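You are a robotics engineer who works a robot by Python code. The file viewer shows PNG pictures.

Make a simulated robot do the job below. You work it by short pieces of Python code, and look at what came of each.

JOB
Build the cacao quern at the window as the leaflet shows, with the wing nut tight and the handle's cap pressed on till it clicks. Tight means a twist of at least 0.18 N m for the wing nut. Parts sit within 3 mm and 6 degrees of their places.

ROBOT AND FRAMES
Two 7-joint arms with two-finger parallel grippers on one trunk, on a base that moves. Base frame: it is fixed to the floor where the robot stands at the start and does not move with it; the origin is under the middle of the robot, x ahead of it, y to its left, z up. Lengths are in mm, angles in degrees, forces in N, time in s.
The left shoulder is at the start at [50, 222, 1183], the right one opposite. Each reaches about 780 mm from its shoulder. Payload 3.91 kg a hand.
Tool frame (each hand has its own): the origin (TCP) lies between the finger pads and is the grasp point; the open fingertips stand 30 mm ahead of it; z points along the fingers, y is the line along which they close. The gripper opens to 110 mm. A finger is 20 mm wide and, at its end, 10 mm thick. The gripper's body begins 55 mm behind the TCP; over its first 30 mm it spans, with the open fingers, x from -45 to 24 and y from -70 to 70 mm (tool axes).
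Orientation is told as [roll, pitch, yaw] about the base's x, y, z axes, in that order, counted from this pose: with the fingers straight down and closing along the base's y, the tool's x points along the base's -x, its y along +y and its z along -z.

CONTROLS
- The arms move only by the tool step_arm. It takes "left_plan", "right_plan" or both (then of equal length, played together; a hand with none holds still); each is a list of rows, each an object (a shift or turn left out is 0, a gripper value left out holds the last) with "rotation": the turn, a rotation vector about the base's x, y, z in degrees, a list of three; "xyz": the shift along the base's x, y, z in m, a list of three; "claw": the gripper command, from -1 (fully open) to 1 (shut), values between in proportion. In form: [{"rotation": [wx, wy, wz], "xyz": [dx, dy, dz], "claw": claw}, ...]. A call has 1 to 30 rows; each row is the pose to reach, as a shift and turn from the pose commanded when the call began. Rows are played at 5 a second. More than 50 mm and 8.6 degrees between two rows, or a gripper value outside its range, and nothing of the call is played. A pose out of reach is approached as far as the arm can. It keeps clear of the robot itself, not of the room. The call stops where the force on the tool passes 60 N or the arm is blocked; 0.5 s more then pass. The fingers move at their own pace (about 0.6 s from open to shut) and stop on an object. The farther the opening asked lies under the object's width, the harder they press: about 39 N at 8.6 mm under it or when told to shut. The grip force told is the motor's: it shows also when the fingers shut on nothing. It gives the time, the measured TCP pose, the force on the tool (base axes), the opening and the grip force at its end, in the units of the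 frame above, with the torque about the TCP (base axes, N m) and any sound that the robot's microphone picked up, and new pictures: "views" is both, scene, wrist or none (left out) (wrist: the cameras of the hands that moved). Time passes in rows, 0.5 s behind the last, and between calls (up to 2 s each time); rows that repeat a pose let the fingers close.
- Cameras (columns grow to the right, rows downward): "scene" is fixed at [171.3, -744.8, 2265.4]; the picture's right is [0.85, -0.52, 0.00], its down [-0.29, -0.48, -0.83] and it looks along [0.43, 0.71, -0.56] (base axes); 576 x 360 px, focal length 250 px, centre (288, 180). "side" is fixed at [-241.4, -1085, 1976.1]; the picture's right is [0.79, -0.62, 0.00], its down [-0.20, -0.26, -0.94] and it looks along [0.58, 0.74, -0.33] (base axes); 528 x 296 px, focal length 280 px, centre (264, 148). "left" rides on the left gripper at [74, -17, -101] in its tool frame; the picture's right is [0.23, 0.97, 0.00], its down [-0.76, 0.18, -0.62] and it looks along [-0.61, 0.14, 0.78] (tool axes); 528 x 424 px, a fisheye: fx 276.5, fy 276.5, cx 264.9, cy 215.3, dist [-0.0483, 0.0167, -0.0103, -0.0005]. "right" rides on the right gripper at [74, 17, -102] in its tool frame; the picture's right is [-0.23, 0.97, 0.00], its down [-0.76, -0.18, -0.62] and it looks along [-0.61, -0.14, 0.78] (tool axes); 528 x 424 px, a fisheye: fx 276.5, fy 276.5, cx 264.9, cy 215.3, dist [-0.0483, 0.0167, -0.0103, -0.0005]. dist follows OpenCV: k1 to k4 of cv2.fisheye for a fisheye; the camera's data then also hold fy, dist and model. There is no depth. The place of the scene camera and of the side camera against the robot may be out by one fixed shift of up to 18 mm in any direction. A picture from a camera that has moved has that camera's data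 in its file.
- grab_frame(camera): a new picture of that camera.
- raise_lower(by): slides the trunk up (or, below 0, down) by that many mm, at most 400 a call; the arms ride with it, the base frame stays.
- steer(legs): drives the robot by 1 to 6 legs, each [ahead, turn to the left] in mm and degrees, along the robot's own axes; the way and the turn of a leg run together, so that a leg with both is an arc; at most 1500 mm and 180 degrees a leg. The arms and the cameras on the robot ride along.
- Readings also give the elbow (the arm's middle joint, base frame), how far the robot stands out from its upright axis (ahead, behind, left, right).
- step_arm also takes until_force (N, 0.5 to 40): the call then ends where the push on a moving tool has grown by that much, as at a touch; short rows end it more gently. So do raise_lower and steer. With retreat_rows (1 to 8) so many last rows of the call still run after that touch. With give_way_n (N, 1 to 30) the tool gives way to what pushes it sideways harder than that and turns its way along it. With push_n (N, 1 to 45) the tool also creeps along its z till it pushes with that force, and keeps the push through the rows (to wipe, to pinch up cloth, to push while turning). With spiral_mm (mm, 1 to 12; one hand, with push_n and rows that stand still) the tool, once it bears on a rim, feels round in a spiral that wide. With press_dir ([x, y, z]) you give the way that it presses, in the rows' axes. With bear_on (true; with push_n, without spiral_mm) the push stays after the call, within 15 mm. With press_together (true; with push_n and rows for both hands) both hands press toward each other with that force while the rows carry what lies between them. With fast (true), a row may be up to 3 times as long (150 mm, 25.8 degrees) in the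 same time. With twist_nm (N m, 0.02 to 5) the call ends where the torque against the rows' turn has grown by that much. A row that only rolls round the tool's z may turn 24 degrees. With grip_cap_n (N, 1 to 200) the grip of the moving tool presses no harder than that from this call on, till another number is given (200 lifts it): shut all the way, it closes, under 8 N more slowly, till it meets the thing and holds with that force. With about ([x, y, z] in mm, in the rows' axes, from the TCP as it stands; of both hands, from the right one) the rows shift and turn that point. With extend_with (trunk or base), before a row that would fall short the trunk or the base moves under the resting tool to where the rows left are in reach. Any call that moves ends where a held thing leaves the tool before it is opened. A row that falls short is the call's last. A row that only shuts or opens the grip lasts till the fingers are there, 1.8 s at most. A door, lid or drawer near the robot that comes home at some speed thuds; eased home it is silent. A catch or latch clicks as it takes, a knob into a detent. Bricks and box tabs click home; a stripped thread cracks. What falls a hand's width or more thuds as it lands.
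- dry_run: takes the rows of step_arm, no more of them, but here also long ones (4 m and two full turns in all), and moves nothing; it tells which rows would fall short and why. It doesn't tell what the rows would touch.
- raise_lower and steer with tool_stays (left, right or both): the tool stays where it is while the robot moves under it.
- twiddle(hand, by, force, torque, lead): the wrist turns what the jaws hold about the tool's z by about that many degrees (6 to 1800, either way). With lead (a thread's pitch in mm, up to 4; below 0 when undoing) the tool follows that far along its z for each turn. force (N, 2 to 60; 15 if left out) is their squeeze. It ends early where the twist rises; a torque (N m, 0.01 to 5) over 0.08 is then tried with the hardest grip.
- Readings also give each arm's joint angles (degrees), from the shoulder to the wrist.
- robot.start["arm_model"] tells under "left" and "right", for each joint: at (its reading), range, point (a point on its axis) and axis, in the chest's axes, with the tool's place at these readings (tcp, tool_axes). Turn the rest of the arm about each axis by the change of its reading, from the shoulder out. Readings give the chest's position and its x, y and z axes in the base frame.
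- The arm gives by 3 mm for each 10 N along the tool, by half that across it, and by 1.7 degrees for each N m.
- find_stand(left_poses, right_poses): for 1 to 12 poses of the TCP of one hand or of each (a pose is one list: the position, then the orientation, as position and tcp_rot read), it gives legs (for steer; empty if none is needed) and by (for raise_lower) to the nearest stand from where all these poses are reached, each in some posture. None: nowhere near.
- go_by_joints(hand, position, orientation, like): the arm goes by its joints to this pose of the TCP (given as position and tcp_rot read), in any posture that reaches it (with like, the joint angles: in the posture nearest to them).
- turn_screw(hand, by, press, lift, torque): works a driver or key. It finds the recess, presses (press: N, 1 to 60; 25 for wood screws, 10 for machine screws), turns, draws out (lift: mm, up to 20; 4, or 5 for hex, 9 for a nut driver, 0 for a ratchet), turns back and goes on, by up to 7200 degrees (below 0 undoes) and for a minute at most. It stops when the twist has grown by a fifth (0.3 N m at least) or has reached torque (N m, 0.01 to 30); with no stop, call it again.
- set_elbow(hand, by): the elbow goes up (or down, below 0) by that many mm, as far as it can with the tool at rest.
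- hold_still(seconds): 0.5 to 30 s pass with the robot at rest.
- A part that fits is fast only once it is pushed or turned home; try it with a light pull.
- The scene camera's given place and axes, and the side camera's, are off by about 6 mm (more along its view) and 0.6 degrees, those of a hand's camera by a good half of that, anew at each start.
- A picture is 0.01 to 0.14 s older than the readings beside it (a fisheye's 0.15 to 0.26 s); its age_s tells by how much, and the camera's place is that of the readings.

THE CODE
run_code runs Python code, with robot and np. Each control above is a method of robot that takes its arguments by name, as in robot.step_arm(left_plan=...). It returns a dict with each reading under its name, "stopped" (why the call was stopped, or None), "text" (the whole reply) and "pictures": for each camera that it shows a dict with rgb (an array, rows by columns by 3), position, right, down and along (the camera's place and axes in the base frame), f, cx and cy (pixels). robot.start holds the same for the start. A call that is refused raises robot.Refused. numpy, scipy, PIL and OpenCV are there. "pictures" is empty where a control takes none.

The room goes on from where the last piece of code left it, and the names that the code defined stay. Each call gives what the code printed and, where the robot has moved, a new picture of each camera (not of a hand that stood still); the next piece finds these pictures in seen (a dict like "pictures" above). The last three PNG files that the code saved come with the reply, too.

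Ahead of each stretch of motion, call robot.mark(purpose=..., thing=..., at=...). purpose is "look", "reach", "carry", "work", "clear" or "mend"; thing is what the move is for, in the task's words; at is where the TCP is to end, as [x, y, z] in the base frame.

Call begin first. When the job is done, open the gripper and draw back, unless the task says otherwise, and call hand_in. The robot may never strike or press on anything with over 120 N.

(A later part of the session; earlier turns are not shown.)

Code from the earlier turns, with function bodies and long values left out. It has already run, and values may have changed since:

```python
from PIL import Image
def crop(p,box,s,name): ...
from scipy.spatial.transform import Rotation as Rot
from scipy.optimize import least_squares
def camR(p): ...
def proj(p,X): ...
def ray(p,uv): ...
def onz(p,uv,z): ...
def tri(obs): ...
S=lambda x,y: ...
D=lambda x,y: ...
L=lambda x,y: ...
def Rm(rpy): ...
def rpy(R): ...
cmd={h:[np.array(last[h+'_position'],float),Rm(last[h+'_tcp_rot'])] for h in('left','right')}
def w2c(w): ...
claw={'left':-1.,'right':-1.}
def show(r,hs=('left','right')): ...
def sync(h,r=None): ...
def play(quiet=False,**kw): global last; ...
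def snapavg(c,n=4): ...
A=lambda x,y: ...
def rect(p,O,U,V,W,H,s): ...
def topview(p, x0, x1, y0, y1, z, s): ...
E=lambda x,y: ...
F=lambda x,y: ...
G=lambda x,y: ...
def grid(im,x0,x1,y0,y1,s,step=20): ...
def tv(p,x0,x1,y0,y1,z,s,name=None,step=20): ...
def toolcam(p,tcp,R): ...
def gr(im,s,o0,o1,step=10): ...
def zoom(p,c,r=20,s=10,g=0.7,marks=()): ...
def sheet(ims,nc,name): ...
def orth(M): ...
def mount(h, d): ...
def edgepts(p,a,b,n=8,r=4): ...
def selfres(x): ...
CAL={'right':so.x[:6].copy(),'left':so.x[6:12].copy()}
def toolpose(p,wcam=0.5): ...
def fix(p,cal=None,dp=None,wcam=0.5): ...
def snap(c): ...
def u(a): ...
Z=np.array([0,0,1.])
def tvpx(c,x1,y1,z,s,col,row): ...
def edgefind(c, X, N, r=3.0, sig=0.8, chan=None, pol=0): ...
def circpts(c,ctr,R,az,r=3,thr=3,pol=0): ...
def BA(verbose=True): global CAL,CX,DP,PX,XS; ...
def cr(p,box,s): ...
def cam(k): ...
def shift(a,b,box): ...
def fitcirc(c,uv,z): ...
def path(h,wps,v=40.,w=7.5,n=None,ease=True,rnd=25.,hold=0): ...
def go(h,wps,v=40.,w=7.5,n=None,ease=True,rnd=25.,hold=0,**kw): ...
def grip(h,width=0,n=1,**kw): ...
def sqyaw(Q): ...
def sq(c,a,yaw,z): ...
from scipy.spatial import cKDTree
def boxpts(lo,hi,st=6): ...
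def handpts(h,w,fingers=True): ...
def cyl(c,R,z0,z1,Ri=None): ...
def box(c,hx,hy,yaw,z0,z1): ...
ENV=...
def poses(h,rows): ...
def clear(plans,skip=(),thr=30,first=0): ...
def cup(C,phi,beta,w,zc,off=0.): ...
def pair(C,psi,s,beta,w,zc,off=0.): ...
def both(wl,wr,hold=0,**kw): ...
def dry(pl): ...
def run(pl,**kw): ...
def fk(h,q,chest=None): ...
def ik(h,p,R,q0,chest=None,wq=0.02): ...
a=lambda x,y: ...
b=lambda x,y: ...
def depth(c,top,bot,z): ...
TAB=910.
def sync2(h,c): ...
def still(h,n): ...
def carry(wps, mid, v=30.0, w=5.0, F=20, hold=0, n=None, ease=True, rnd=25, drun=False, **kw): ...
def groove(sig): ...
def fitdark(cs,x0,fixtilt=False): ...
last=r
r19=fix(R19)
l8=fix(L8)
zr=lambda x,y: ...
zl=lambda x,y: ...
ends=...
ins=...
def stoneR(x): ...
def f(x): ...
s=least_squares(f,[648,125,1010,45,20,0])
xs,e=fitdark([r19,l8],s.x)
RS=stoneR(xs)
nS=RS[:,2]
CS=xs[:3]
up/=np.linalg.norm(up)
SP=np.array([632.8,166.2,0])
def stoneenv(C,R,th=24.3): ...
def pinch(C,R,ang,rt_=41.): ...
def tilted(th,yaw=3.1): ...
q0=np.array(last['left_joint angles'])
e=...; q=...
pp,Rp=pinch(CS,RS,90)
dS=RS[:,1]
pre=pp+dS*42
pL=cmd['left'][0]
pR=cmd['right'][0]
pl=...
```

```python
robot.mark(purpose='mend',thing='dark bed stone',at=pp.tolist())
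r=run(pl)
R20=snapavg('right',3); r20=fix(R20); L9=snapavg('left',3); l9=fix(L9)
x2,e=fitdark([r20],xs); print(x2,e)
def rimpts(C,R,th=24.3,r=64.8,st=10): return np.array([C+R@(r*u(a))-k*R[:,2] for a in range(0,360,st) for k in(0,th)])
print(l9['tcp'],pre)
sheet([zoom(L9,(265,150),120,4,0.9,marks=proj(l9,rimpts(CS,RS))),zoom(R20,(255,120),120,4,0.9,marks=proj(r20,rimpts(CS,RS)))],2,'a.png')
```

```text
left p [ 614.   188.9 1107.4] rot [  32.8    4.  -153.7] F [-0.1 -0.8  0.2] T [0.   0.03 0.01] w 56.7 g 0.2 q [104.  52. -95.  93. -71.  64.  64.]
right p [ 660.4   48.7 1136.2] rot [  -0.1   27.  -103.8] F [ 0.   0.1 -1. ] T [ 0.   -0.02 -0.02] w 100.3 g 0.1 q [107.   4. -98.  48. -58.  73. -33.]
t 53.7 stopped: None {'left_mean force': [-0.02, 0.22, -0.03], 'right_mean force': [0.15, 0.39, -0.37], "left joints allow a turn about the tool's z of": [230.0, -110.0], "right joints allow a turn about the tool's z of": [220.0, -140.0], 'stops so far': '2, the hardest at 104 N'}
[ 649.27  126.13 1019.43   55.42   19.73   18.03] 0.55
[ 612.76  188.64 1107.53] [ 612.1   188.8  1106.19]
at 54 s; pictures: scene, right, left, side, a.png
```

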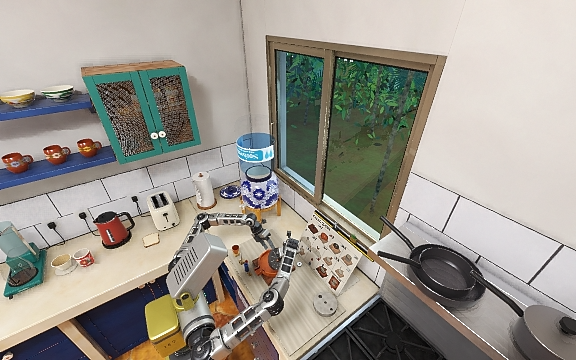

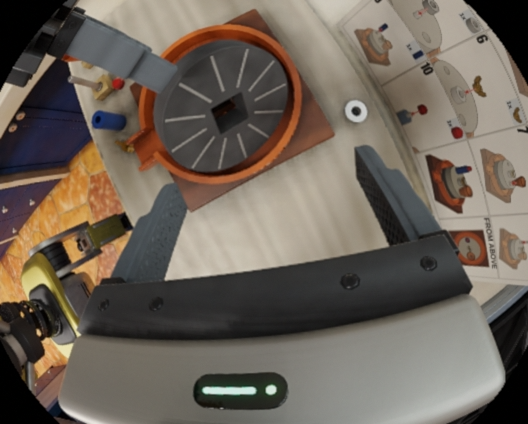

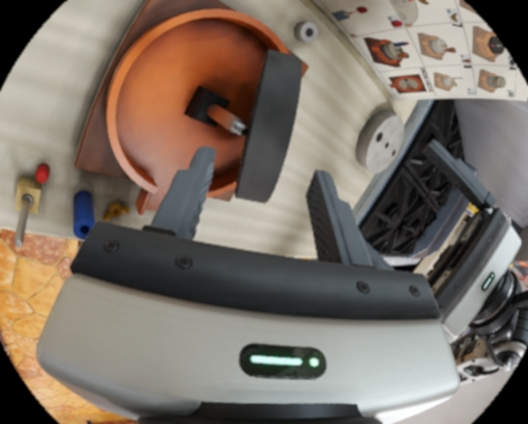

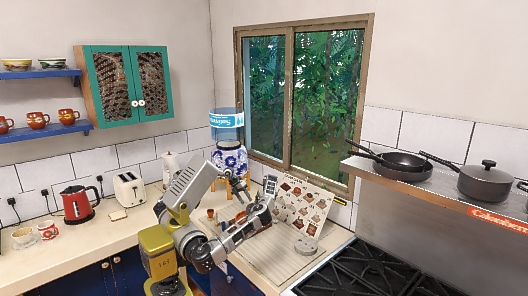

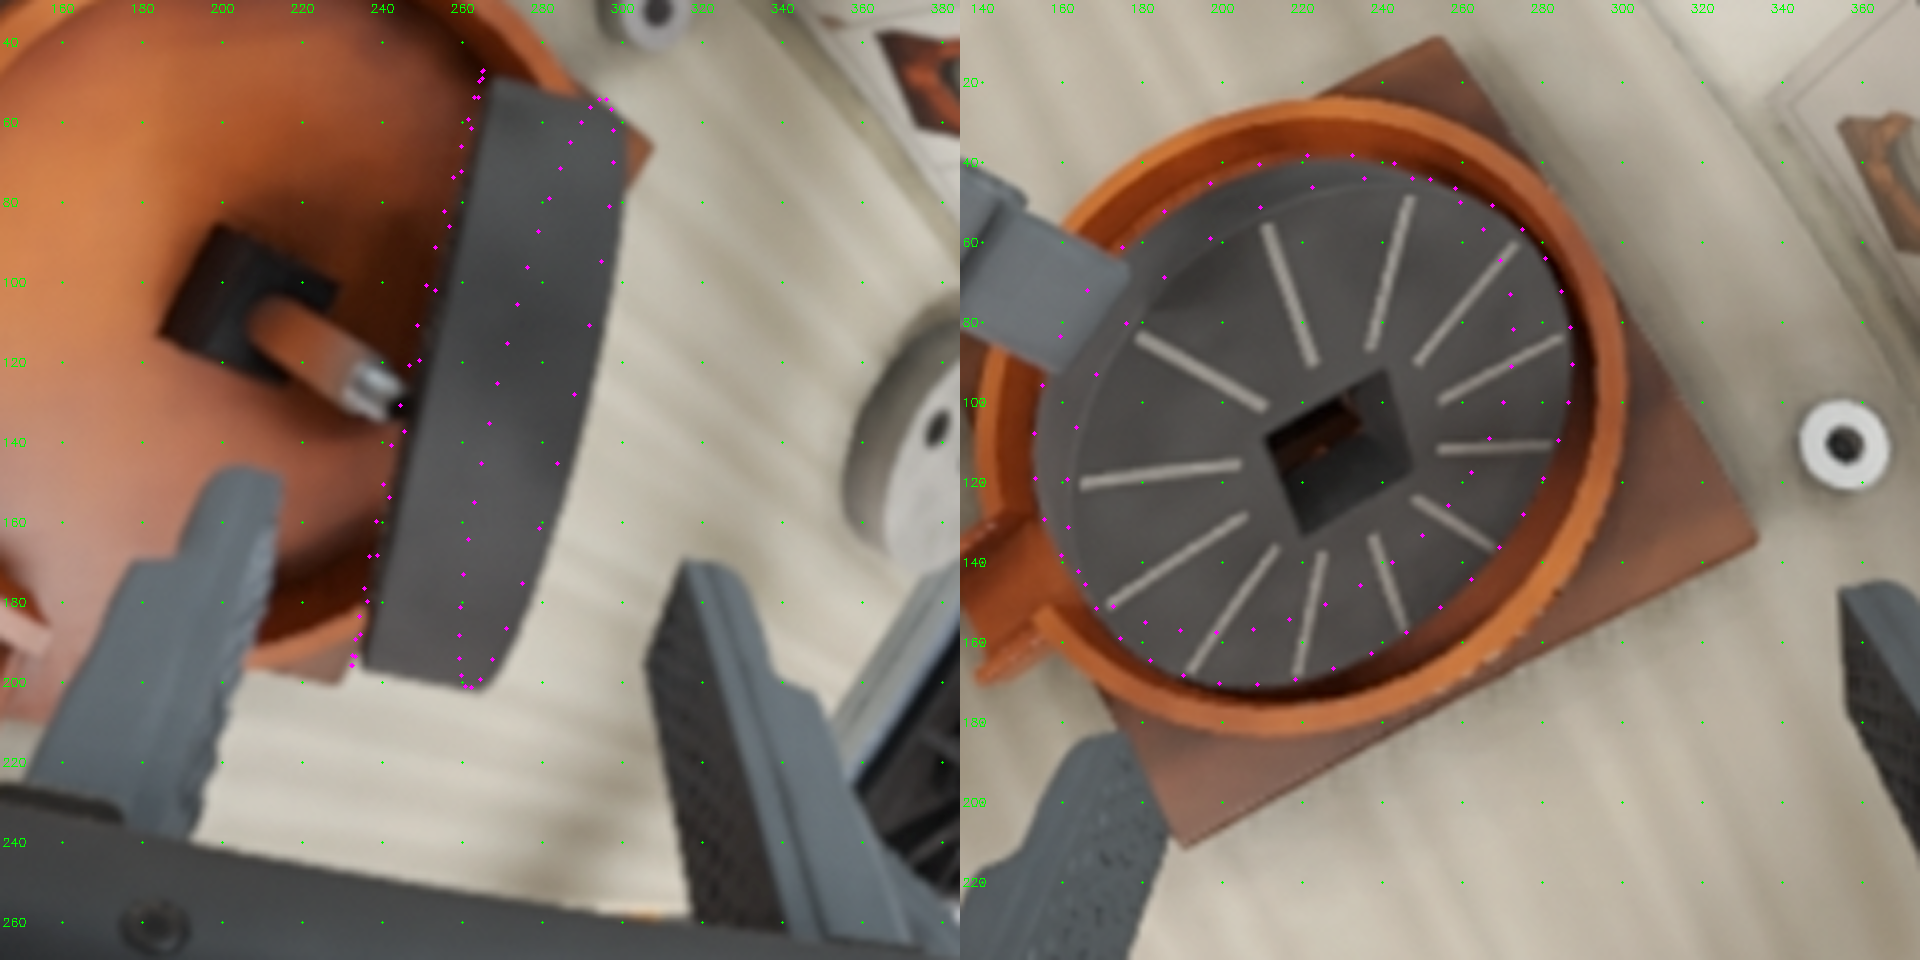

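```python
CS=CS+1.6*nS; ENV['dark']=stoneenv(CS,RS); sync2('left',l9)
pp,Rp=pinch(CS,RS,90,41.5)
rows=path('left',[(pp,Rp,42)],v=6,ease=False,hold=1); clear({'left':rows})
r=play(left_plan=rows,until_force=4)
if not r['stopped']:
    r=grip('left',0,n=2)
    L10=snapavg('left',2); l10=fix(L10); R21=snapavg('right',3); r21=fix(R21); print(fitdark([r21],xs),l10['tcp'],pp)
```

```text
rows 9 clear {'l:dark': (8.6, 3), 'l:spindle': (5.3, 8)}
left p [ 625.1  168.  1072.2] rot [  32.7    4.  -153.7] F [-0.4  0.3  0.6] T [ 0.    0.04 -0.02] w 42.4 g 0.0 q [102.  49. -98.  91. -72.  59.  64.]
t 55.8 stopped: None {"left joints allow a turn about the tool's z of": [240.0, -110.0], 'stops so far': '2, the hardest at 104 N'}
left p [ 625.5  168.3 1072.5] rot [  32.8    4.2 -153.7] F [-0.1  0.9 -0.2] T [ 0.01 -0.03  0.02] w 25.7 g 38.8 q [102.  49. -98.  92. -73.  59.  64.]
t 56.5 stopped: None {'left_mean force': [0.27, 0.91, 0.23], 'right_mean force': [-0.05, -0.24, 0.21], "left joints allow a turn about the tool's z of": [240.0, -110.0], 'stops so far': '2, the hardest at 104 N'}
(array([ 649.36,  126.1 , 1018.89,   55.45,   19.62,   18.22]), 0.69) [ 625.09  167.75 1072.74] [ 624.86  168.55 1072.25]
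at 57 s; pictures: scene, left, side
```

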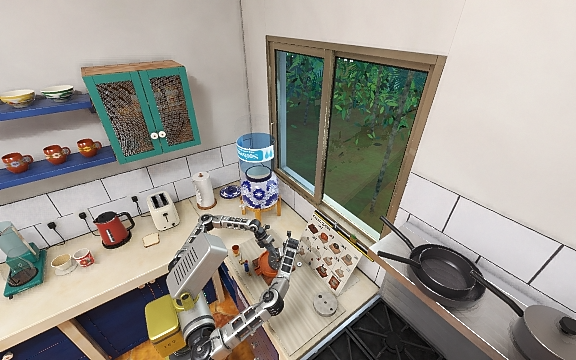

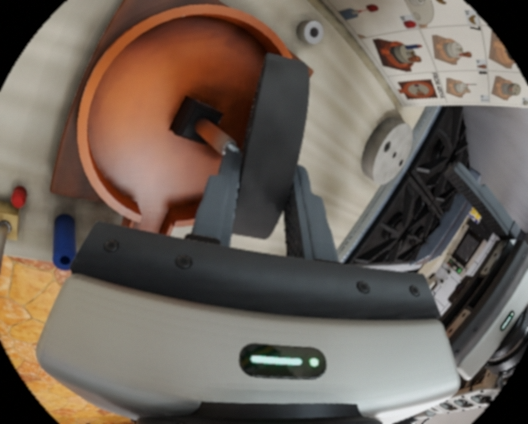

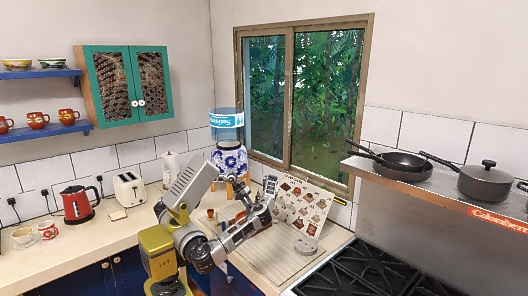

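```python
sync2('left',l10)
CS=np.array([649.5,126.3,1018.8])
def rel(h,C,R): return cmd[h][1].T@(C-cmd[h][0]),cmd[h][1].T@R
gC,gR=rel('left',CS,RS)
def handfor(C,R): Rh=R@gR.T; return C-Rh@gC,Rh
TH=25.
spts=np.array([rr*u(a)-k*Z for rr in np.arange(22,65.1,4.3) for a in range(0,360,5) for k in(0,TH)])
def clearheld(h,rows,pts,gC,gR,skip=('dark',)):
    best={}; o='right' if h=='left' else 'left'; T=cKDTree(cmd[o][0]+handpts(o,(1-claw[o])*55)@cmd[o][1].T)
    for i,(p,R,w) in enumerate(poses(h,rows)):
        X=p+(gC+pts@gR.T)@R.T
        ds={k:g(X).min() for k,g in ENV.items() if k not in skip}; ds['other hand']=T.query(X)[0].min()
        for k,v in ds.items():
            if v<40: best.setdefault(k,[]).append(round(float(v)))
    print(best)
R2_=tilted(11); C2=SP+Z*1044+R2_[:,2]*TH
rows=path('left',[(cmd['left'][0]+np.array([0,-2,20]),),handfor(C2,R2_)],v=14,w=4,hold=2,rnd=8)
clear({'left':rows},skip=('dark',)); clearheld('left',rows,spts,gC,gR); dry({'left':rows})
```

```text
rows 20 clear {'l:spindle': (15.8, 0)}
{'base': [15, 26, 32, 34, 37, 39], 'tray': [8, 13, 18, 21, 24, 23, 24, 25, 27, 30, 34, 38], 'spindle': [3, 10, 14, 13, 12, 12, 11, 11, 11, 11, 11, 12, 13, 15, 17, 19, 18, 18, 18, 18]}
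every row is in reach
at 57 s; pictures: scene, side
```

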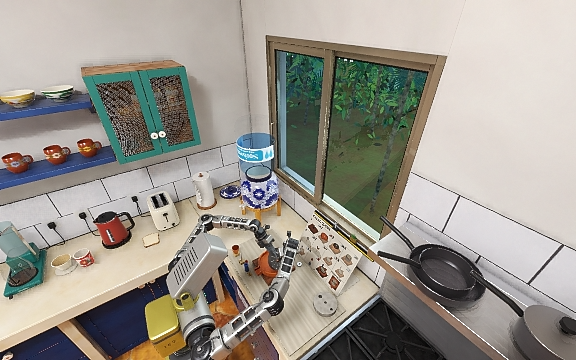

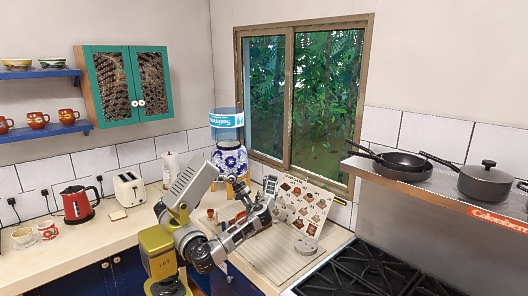

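```python
robot.mark(purpose='mend',thing='dark bed stone',at=[629,233,994])
r=play(left_plan=rows); print(r['left_elbow'])
R22=snapavg('right',3); r22=fix(R22); L11=snapavg('left',3); l11=fix(L11)
def e6(C,R): return np.r_[C,Rot.from_matrix(R).as_euler('zyx',degrees=True)[::-1]]
x0=e6(l11['tcp']+l11['R']@gC,l11['R']@gR); print(x0)
x3,e=fitdark([r22],x0); print(x3,e,'bottom centre',x3[:3]-TH*stoneR(x3)[:,2])
sheet([zoom(L11,(265,130),120,4,0.9,marks=proj(l11,list(rimpts(x3[:3],stoneR(x3),TH))+[SP+Z*1030.4])),zoom(R22,(255,100),120,4,0.9,marks=proj(r22,list(rimpts(x3[:3],stoneR(x3),TH))+[SP+Z*1030.4]))],2,'a.png')
```

```text
left p [ 629.8  234.  1070. ] rot [  78.8    0.  -176.6] F [-0.3  1.2 -8.2] T [ 0.48 -0.01  0.02] w 25.7 g 38.6 q [ 71.  50. -72.  60. -23.  78.  -1.]
t 61.3 stopped: None {'left_mean force': [0.13, -0.13, -7.48], 'right_mean force': [0.25, -0.06, 0.02], "left joints allow a turn about the tool's z of": [180.0, -190.0], 'stops so far': '2, the hardest at 104 N'}
[328.0, 441.6, 1126.6]
[ 632.41  162.09 1067.58   11.24    0.76    3.26]
[ 633.82  163.01 1066.94   10.43    1.09    3.55] 0.61 bottom centre [ 633.34  167.54 1042.35]
at 61 s; pictures: scene, left, side, a.png
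```

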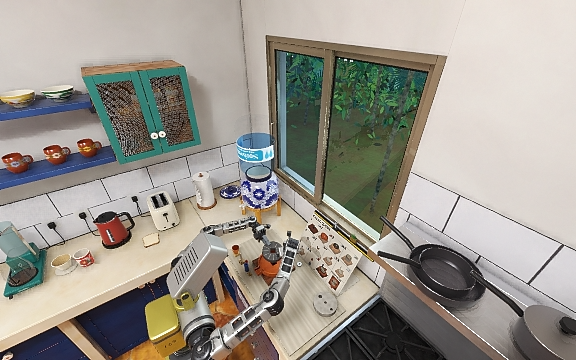

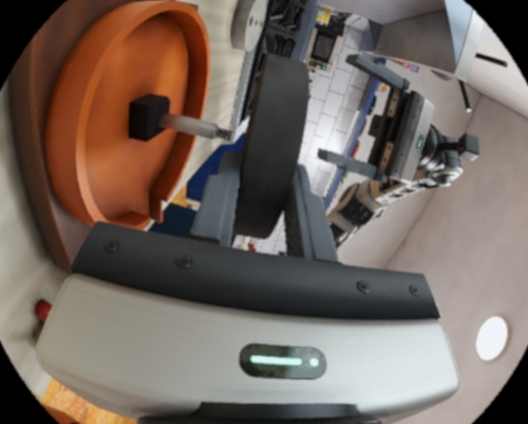

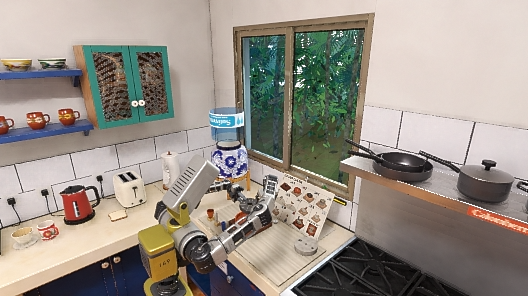

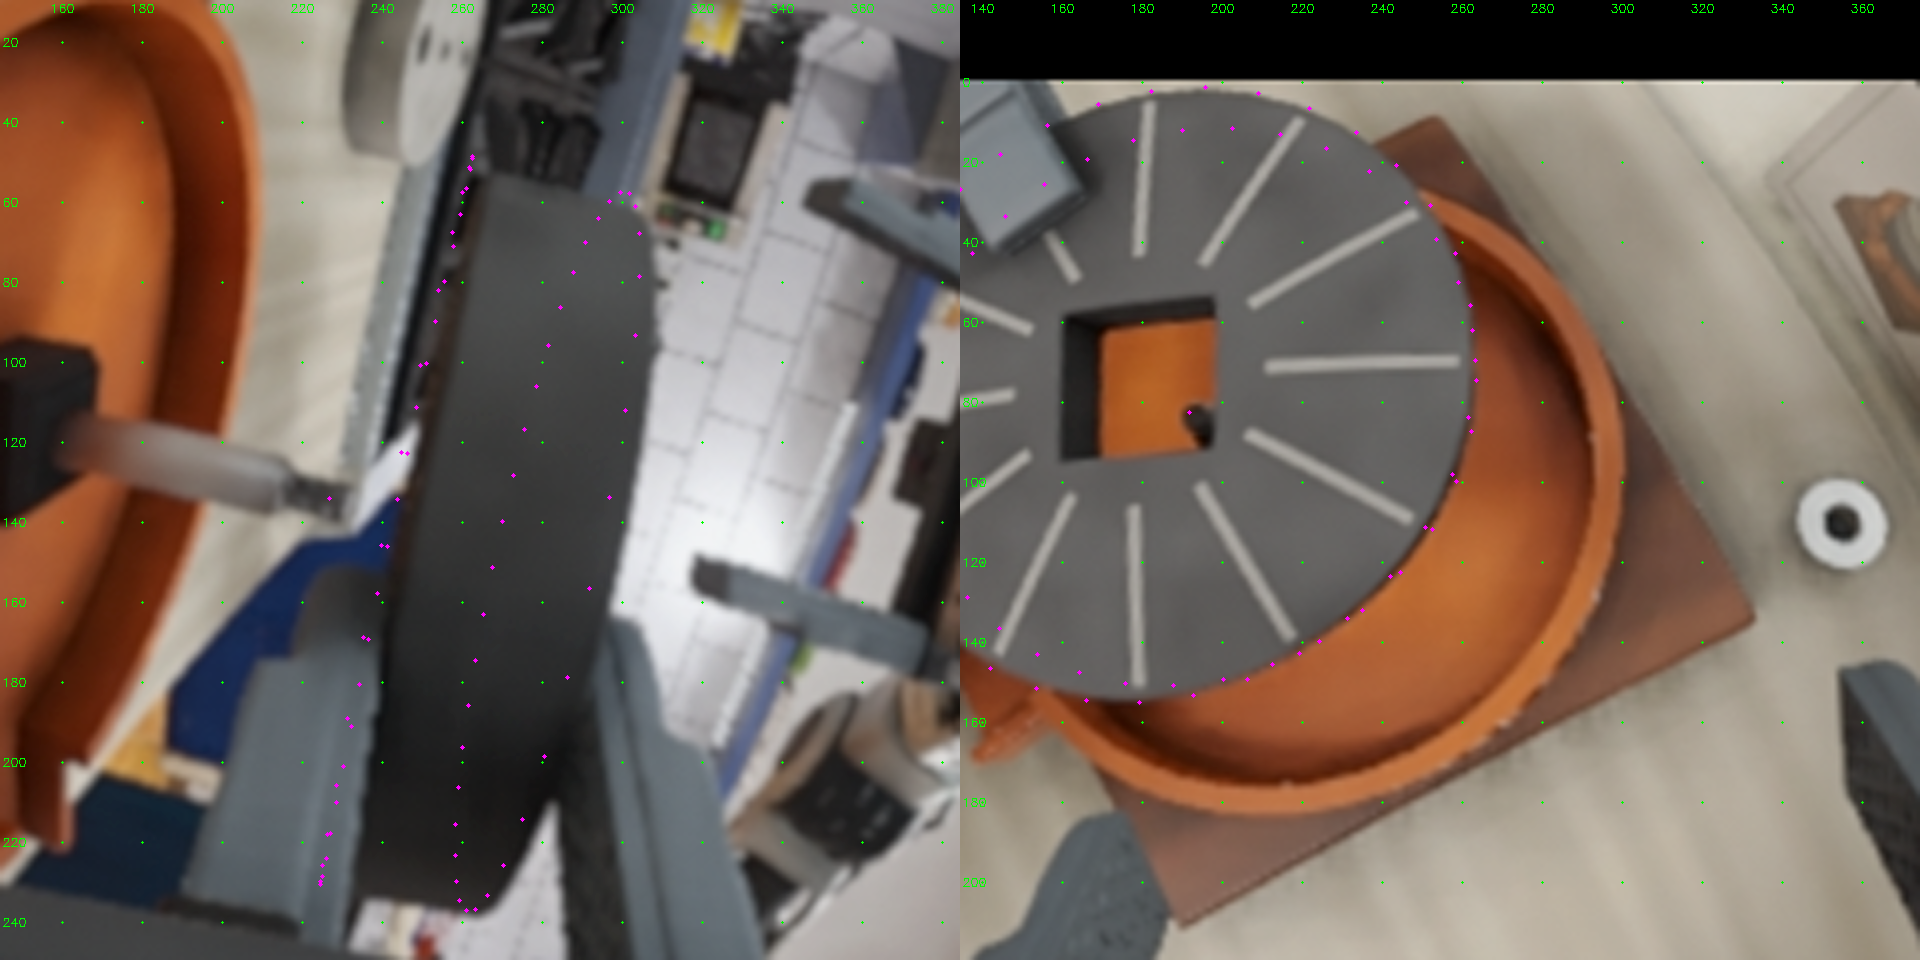

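```python
print(onz(r22,(194,84.5),1030.4), tri([(r22,(194,84.5)),(l11,(230.5,135.5))]))
Rl=Rot.from_rotvec([0,-0.8,-0.4],degrees=True).as_matrix()@cmd['left'][1]
r=go('left',[(cmd['left'][0]+np.array([-0.8,-2.2,-60]),Rl)],v=10,until_force=4,ease=False,hold=1); print(r['left_elbow'])
R23=snapavg('right',3); r23=fix(R23); L12=snapavg('left',3); l12=fix(L12)
x0=e6(l12['tcp']+l12['R']@gC,l12['R']@gR); print(x0)
x3,e=fitdark([r23],x0); print(x3,e,'bottom centre',x3[:3]-TH*stoneR(x3)[:,2])
sheet([zoom(L12,(265,130),120,4,0.9,marks=proj(l12,list(rimpts(x3[:3],stoneR(x3),TH))+[SP+Z*1030.4]+sq(SP,24,3.1,972))),zoom(R23,(210,90),40,12,0.7,marks=proj(r23,[SP+Z*1030.4]+sq(SP,24,3.1,972)))],2,'a.png')
```

```text
[[ 633.79  163.55 1030.4 ]] (array([ 632.85,  163.3 , 1032.21]), [array([-1.5,  0.3]), array([-0.1, -1.8])])
left p [ 629.5  229.5 1009.2] rot [  79.1    0.8 -177.2] F [ 0.3  1.4 -7.7] T [ 0.47  0.01 -0.04] w 25.7 g 39.1 q [ 65.  46. -71.  54. -23.  80.  -9.]
t 64.1 stopped: None {"left joints allow a turn about the tool's z of": [170.0, -200.0], 'stops so far': '2, the hardest at 104 N'}
[335.6, 425.2, 1099.5]
[ 632.08  158.43 1007.17   10.89   -0.16    2.83]
[ 633.35  159.61 1010.71    9.82   -0.14    3.14] 0.72 bottom centre [633.41 163.87 986.07]
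at 64 s; pictures: scene, left, side, a.png
```

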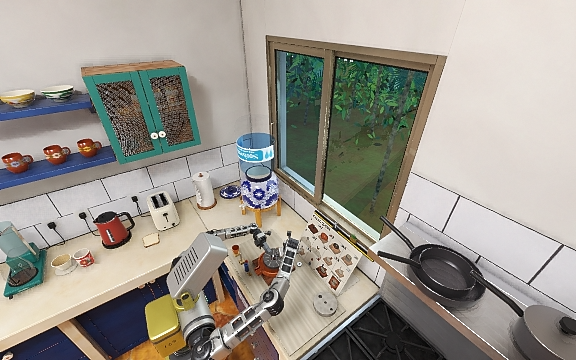

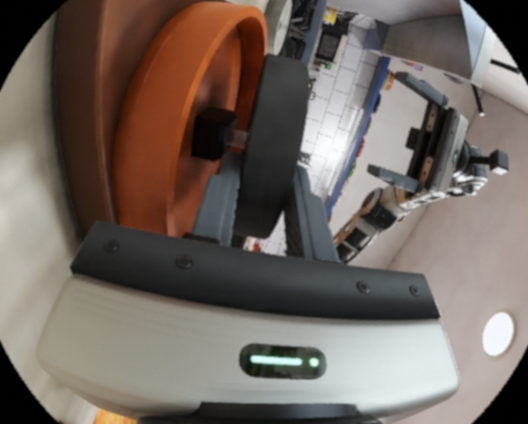

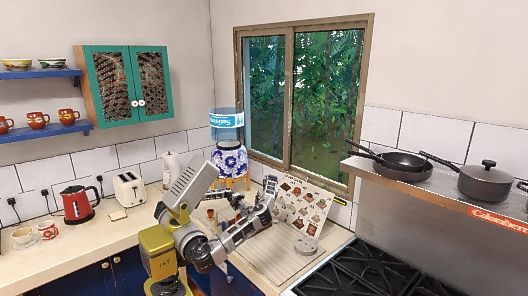

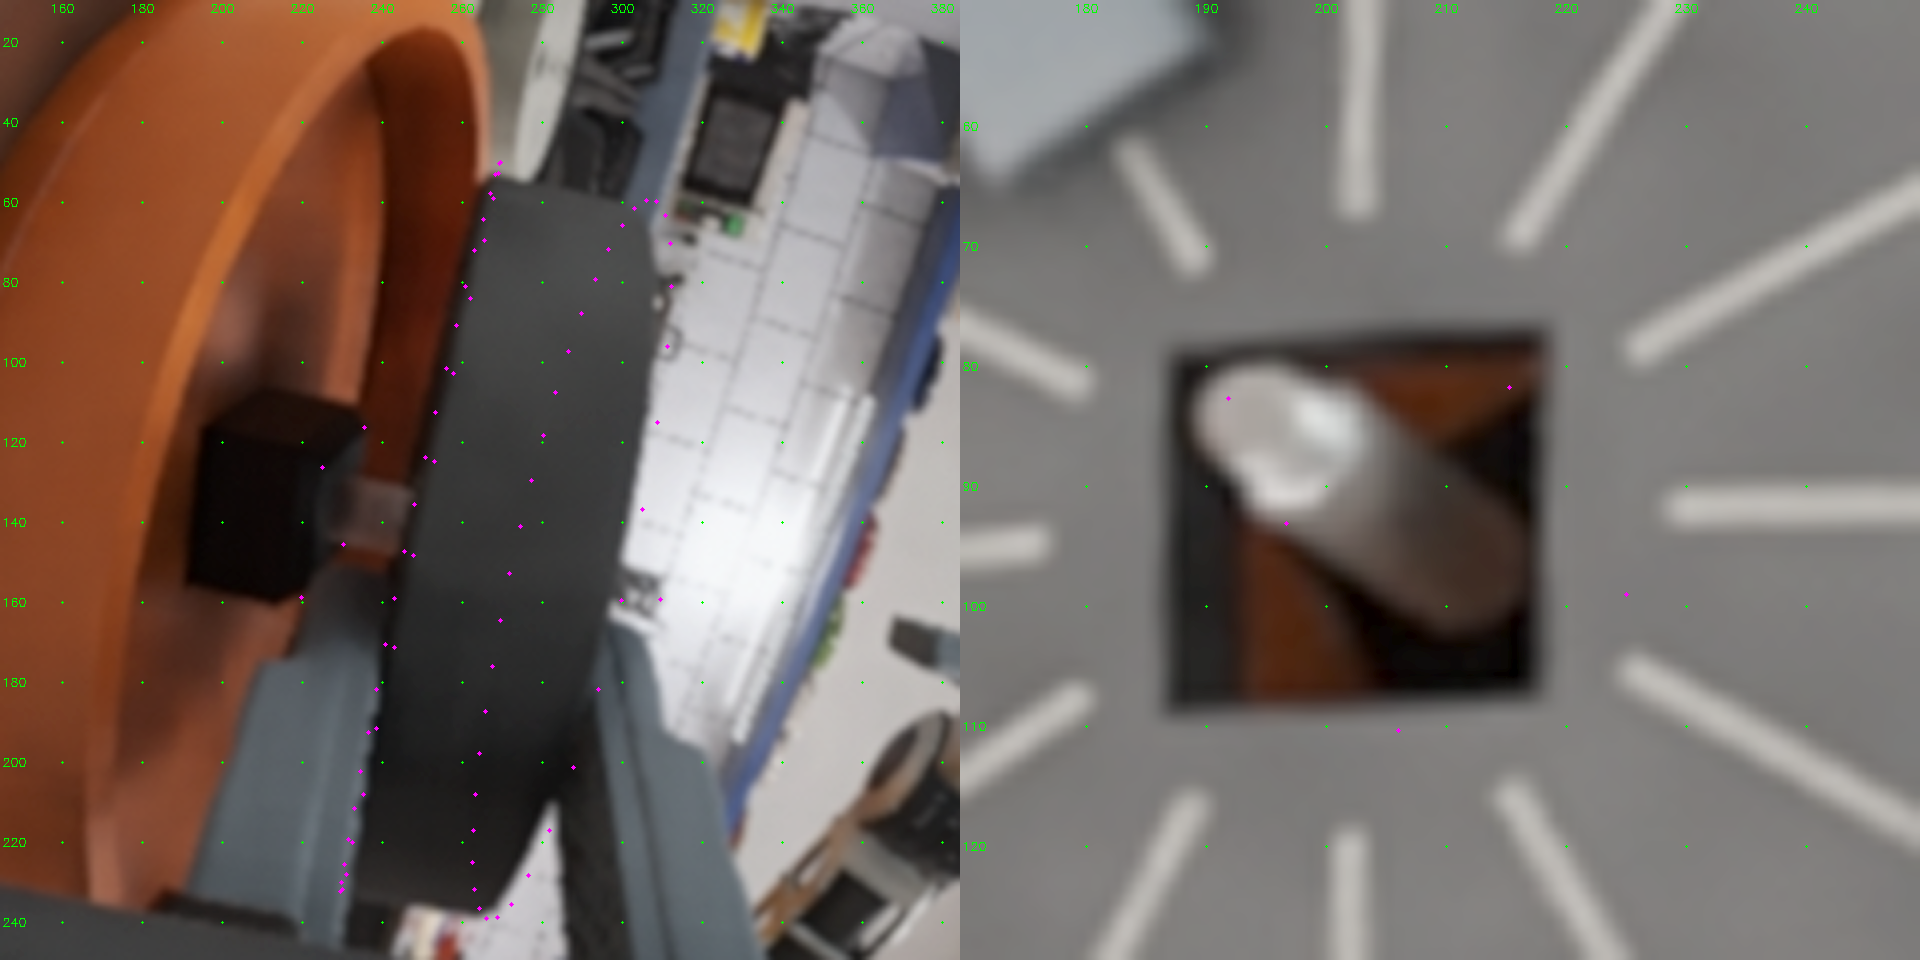

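```python
r=go('left',[(cmd['left'][0]+np.array([0.2,0.2,-22]),)],v=2.5,until_force=4,ease=False)
R24=snapavg('right',3); r24=fix(R24); L13=snapavg('left',3); l13=fix(L13)
x0=e6(l13['tcp']+l13['R']@gC,l13['R']@gR); print(x0)
x3,e=fitdark([r24],x0); print(x3,e,'bottom centre',x3[:3]-TH*stoneR(x3)[:,2])
sheet([zoom(L13,(265,130),120,4,0.7),zoom(R24,(210,90),40,12,0.7)],2,'a.png')
```

```text
left p [ 629.8  231.  1002.1] rot [  79.8    0.8 -176.9] F [ 0.7 -1.6 -4.8] T [0.29 0.04 0.09] w 25.7 g 38.7 q [ 64.  46. -71.  53. -23.  80. -10.]
t 65.9 stopped: stopped in row 6 (left hand): the force on the tool changed by as much as was asked; the commanded pose now lies on the row's line, as far along as the tool got {"left joints allow a turn about the tool's z of": [170.0, -200.0], 'stops so far': '2, the hardest at 104 N', 'stopped in row 6 (left hand)': "the force on the tool changed by as much as was asked; the commanded pose now lies on the row's line, as far along as the tool got"}
[632.09 159.24 999.91  10.25  -0.11   3.16]
[ 633.21  158.18 1003.52    8.49   -0.75    3.2 ] 0.75 bottom centre [633.53 161.87 978.8 ]
at 66 s; pictures: scene, left, side, a.png
```

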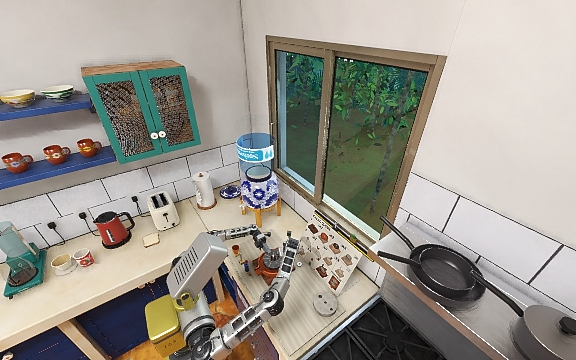

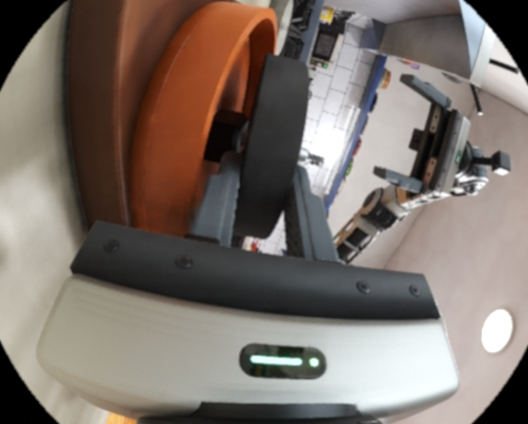

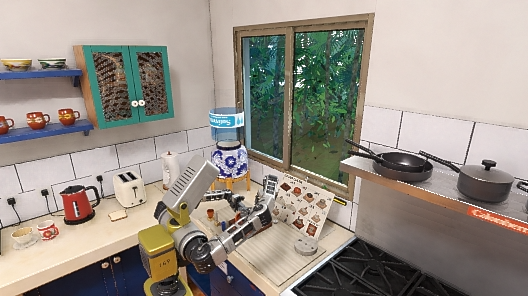

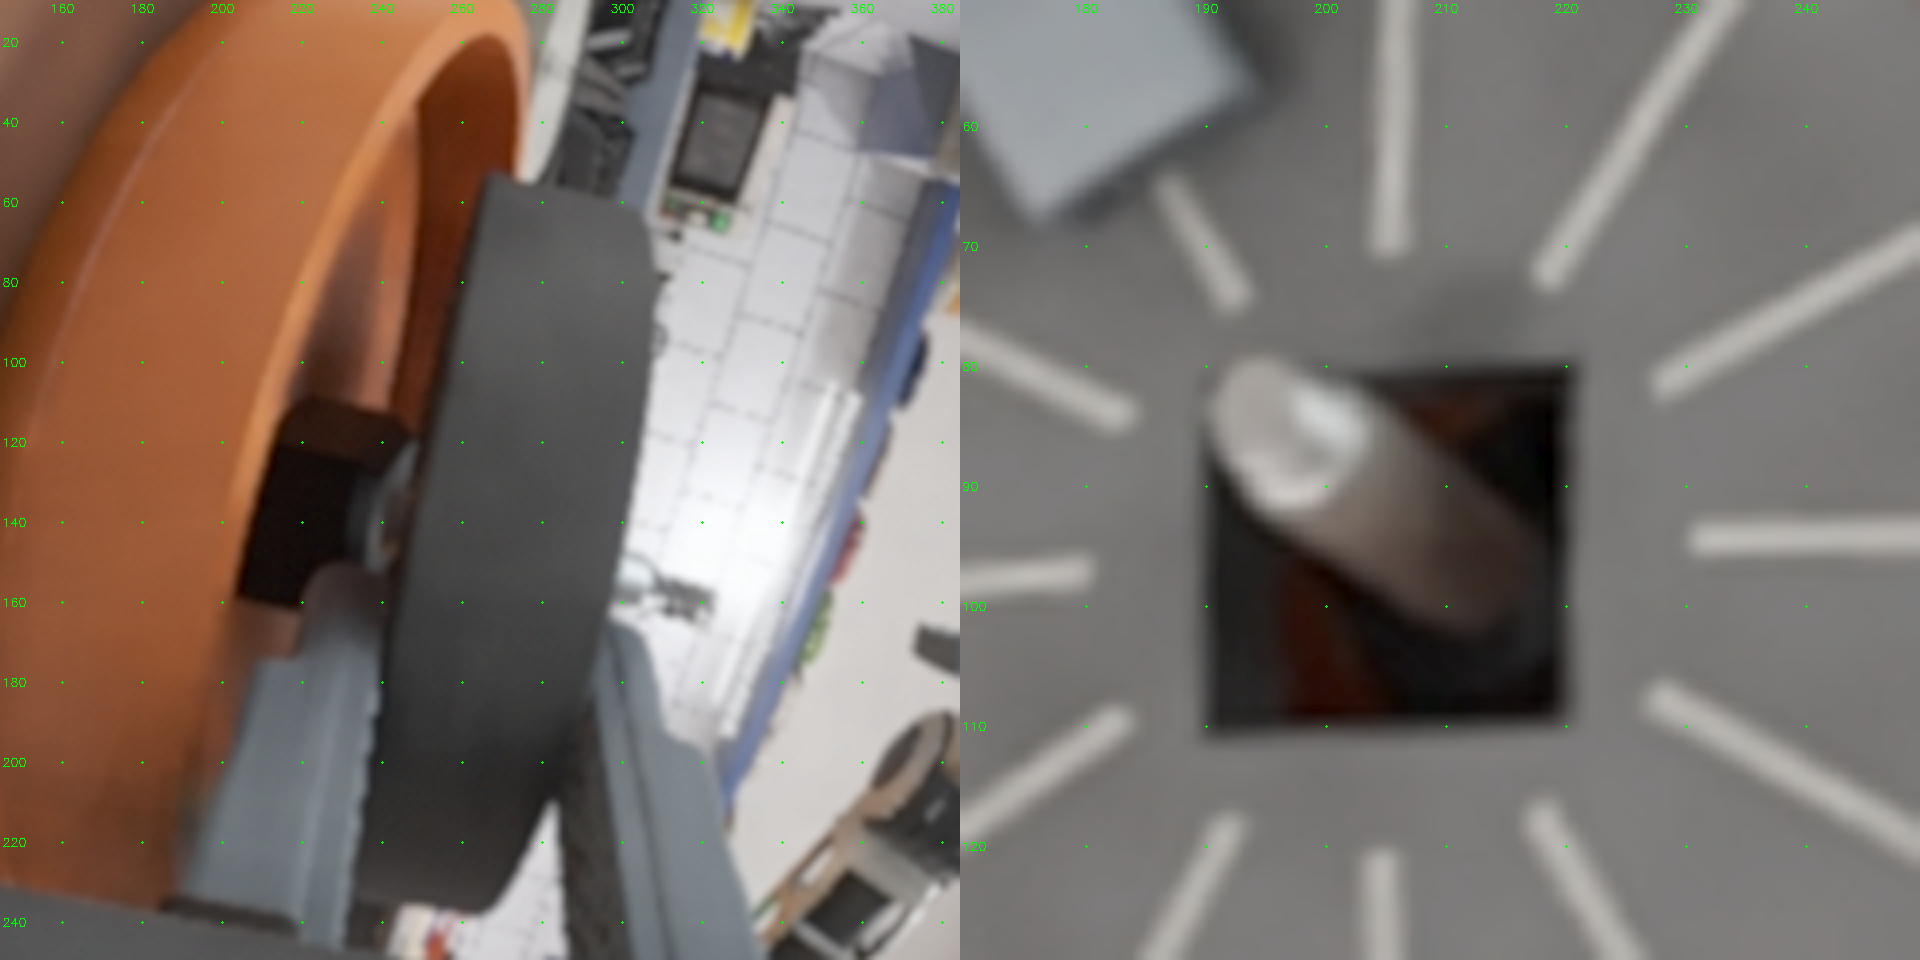

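```python
r=go('left',[(cmd['left'][0]+np.array([0,-1.0,-7]),)],v=1.8,until_force=7,ease=False,hold=1)
R25=snapavg('right',3); r25=fix(R25); L14=snapavg('left',3); l14=fix(L14)
x0=e6(l14['tcp']+l14['R']@gC,l14['R']@gR); print(x0)
x3,e=fitdark([r25],x0); print(x3,e,'bottom centre',x3[:3]-TH*stoneR(x3)[:,2])
sheet([zoom(L14,(245,170),80,6,0.6),zoom(R25,(210,90),40,12,0.6)],2,'a.png')
```

```text
left p [ 630.2  231.9 1000.3] rot [  80.4    0.8 -177.3] F [-0.1 -0.4 -1.7] T [0.01 0.06 0.06] w 25.7 g 39.4 q [ 64.  45. -71.  52. -22.  81. -11.]
t 67.2 stopped: stopped in row 4 (left hand): the force on the tool changed by as much as was asked; the commanded pose now lies on the row's line, as far along as the tool got {"left joints allow a turn about the tool's z of": [170.0, -200.0], 'stops so far': '2, the hardest at 104 N', 'stopped in row 4 (left hand)': "the force on the tool changed by as much as was asked; the commanded pose now lies on the row's line, as far along as the tool got"}
[632.58 159.59 999.43   9.58  -0.2    2.75]
[ 632.97  158.62 1003.34    8.11   -0.74    3.03] 0.75 bottom centre [633.29 162.14 978.59]
at 67 s; pictures: scene, side, a.png
```

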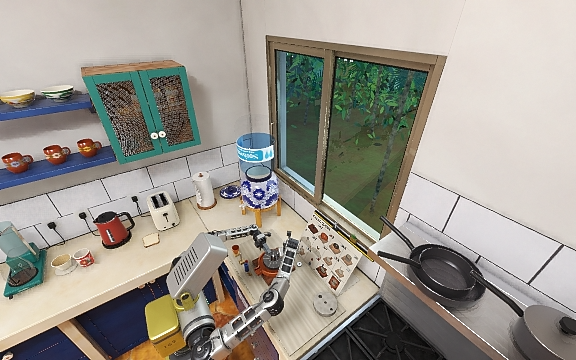

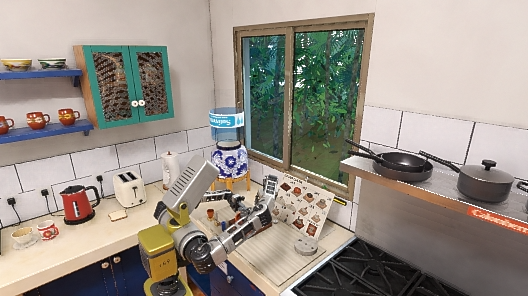

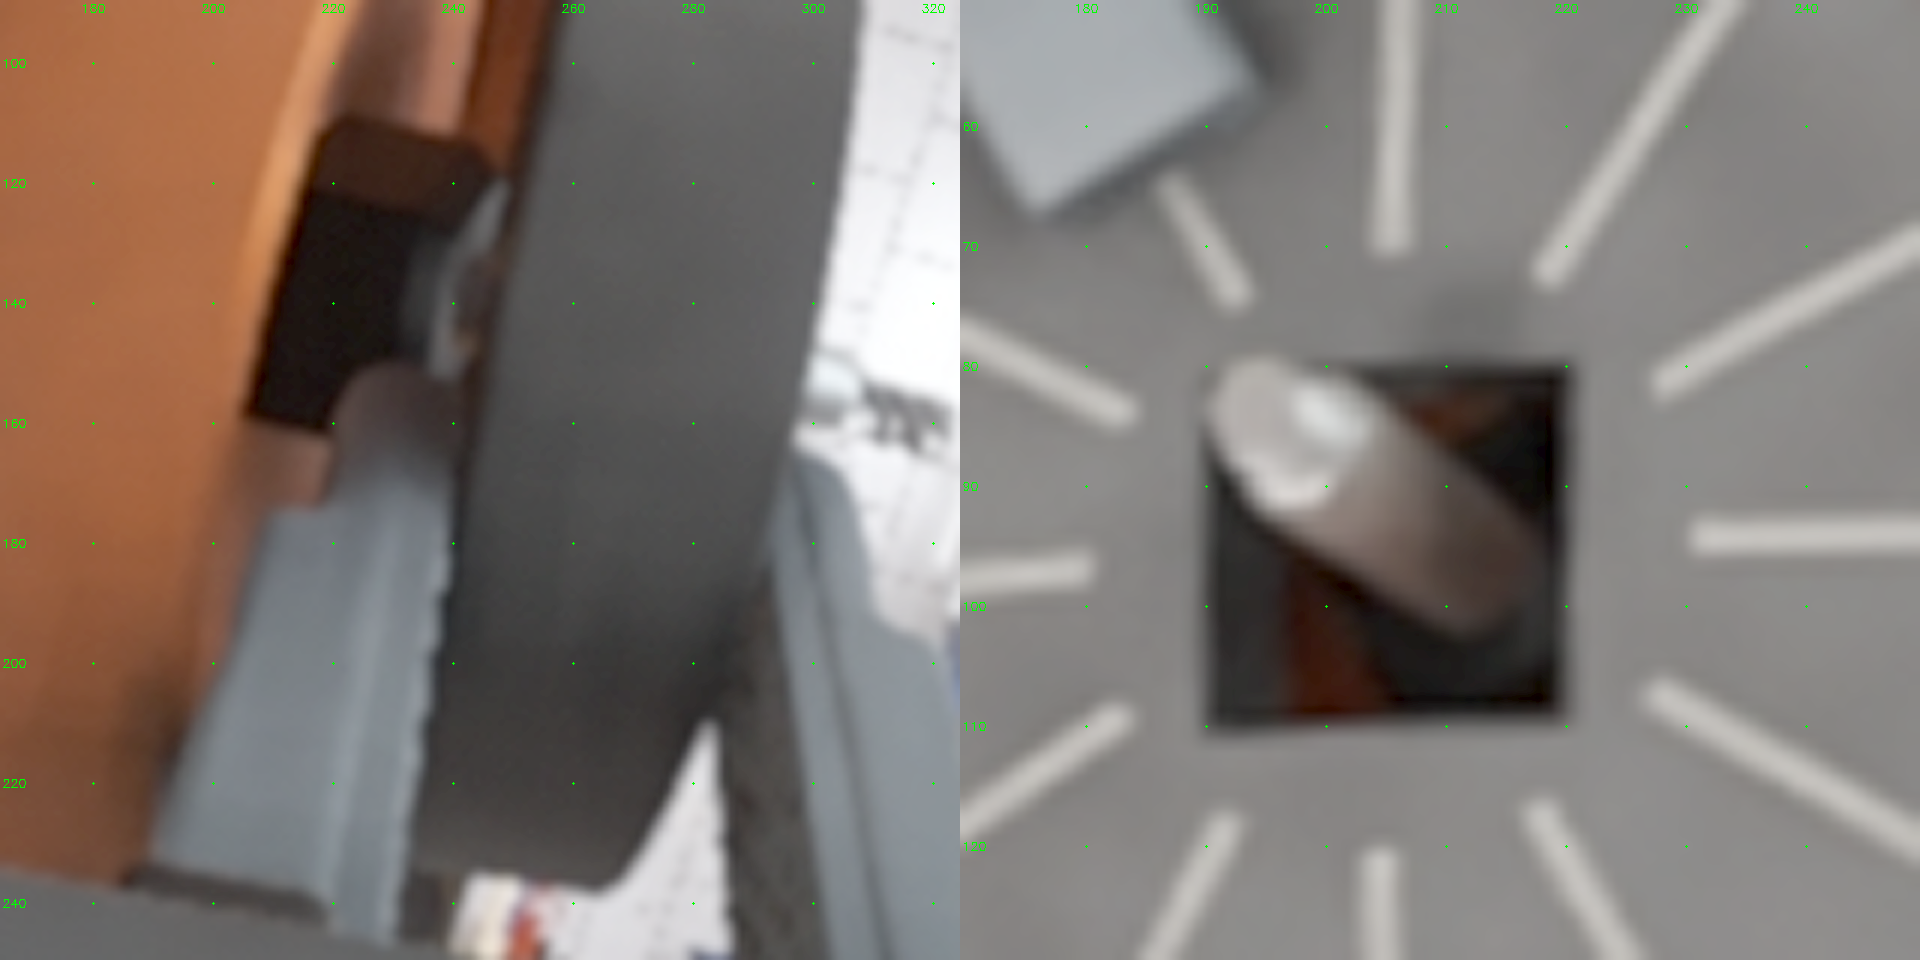

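```python
sheet([zoom(L12,(218,135),36,12,0.45),zoom(L11,(165,118),36,12,0.45)],2,'a.png')
mL=mount('left',CAL['left']); mL['rgb']=L12['rgb']
# stone in the tool frame, from its outline
sheet([zoom(L12,(285,70),30,14,0.7),zoom(L12,(255,222),30,14,0.6)],2,'b.png')
print(gC,gR)
```

```text
[-0.44 11.04 71.43] [[ 1.  0.  0.]
 [-0.  0.  1.]
 [ 0. -1.  0.]]
at 67 s; pictures: a.png, b.png
```

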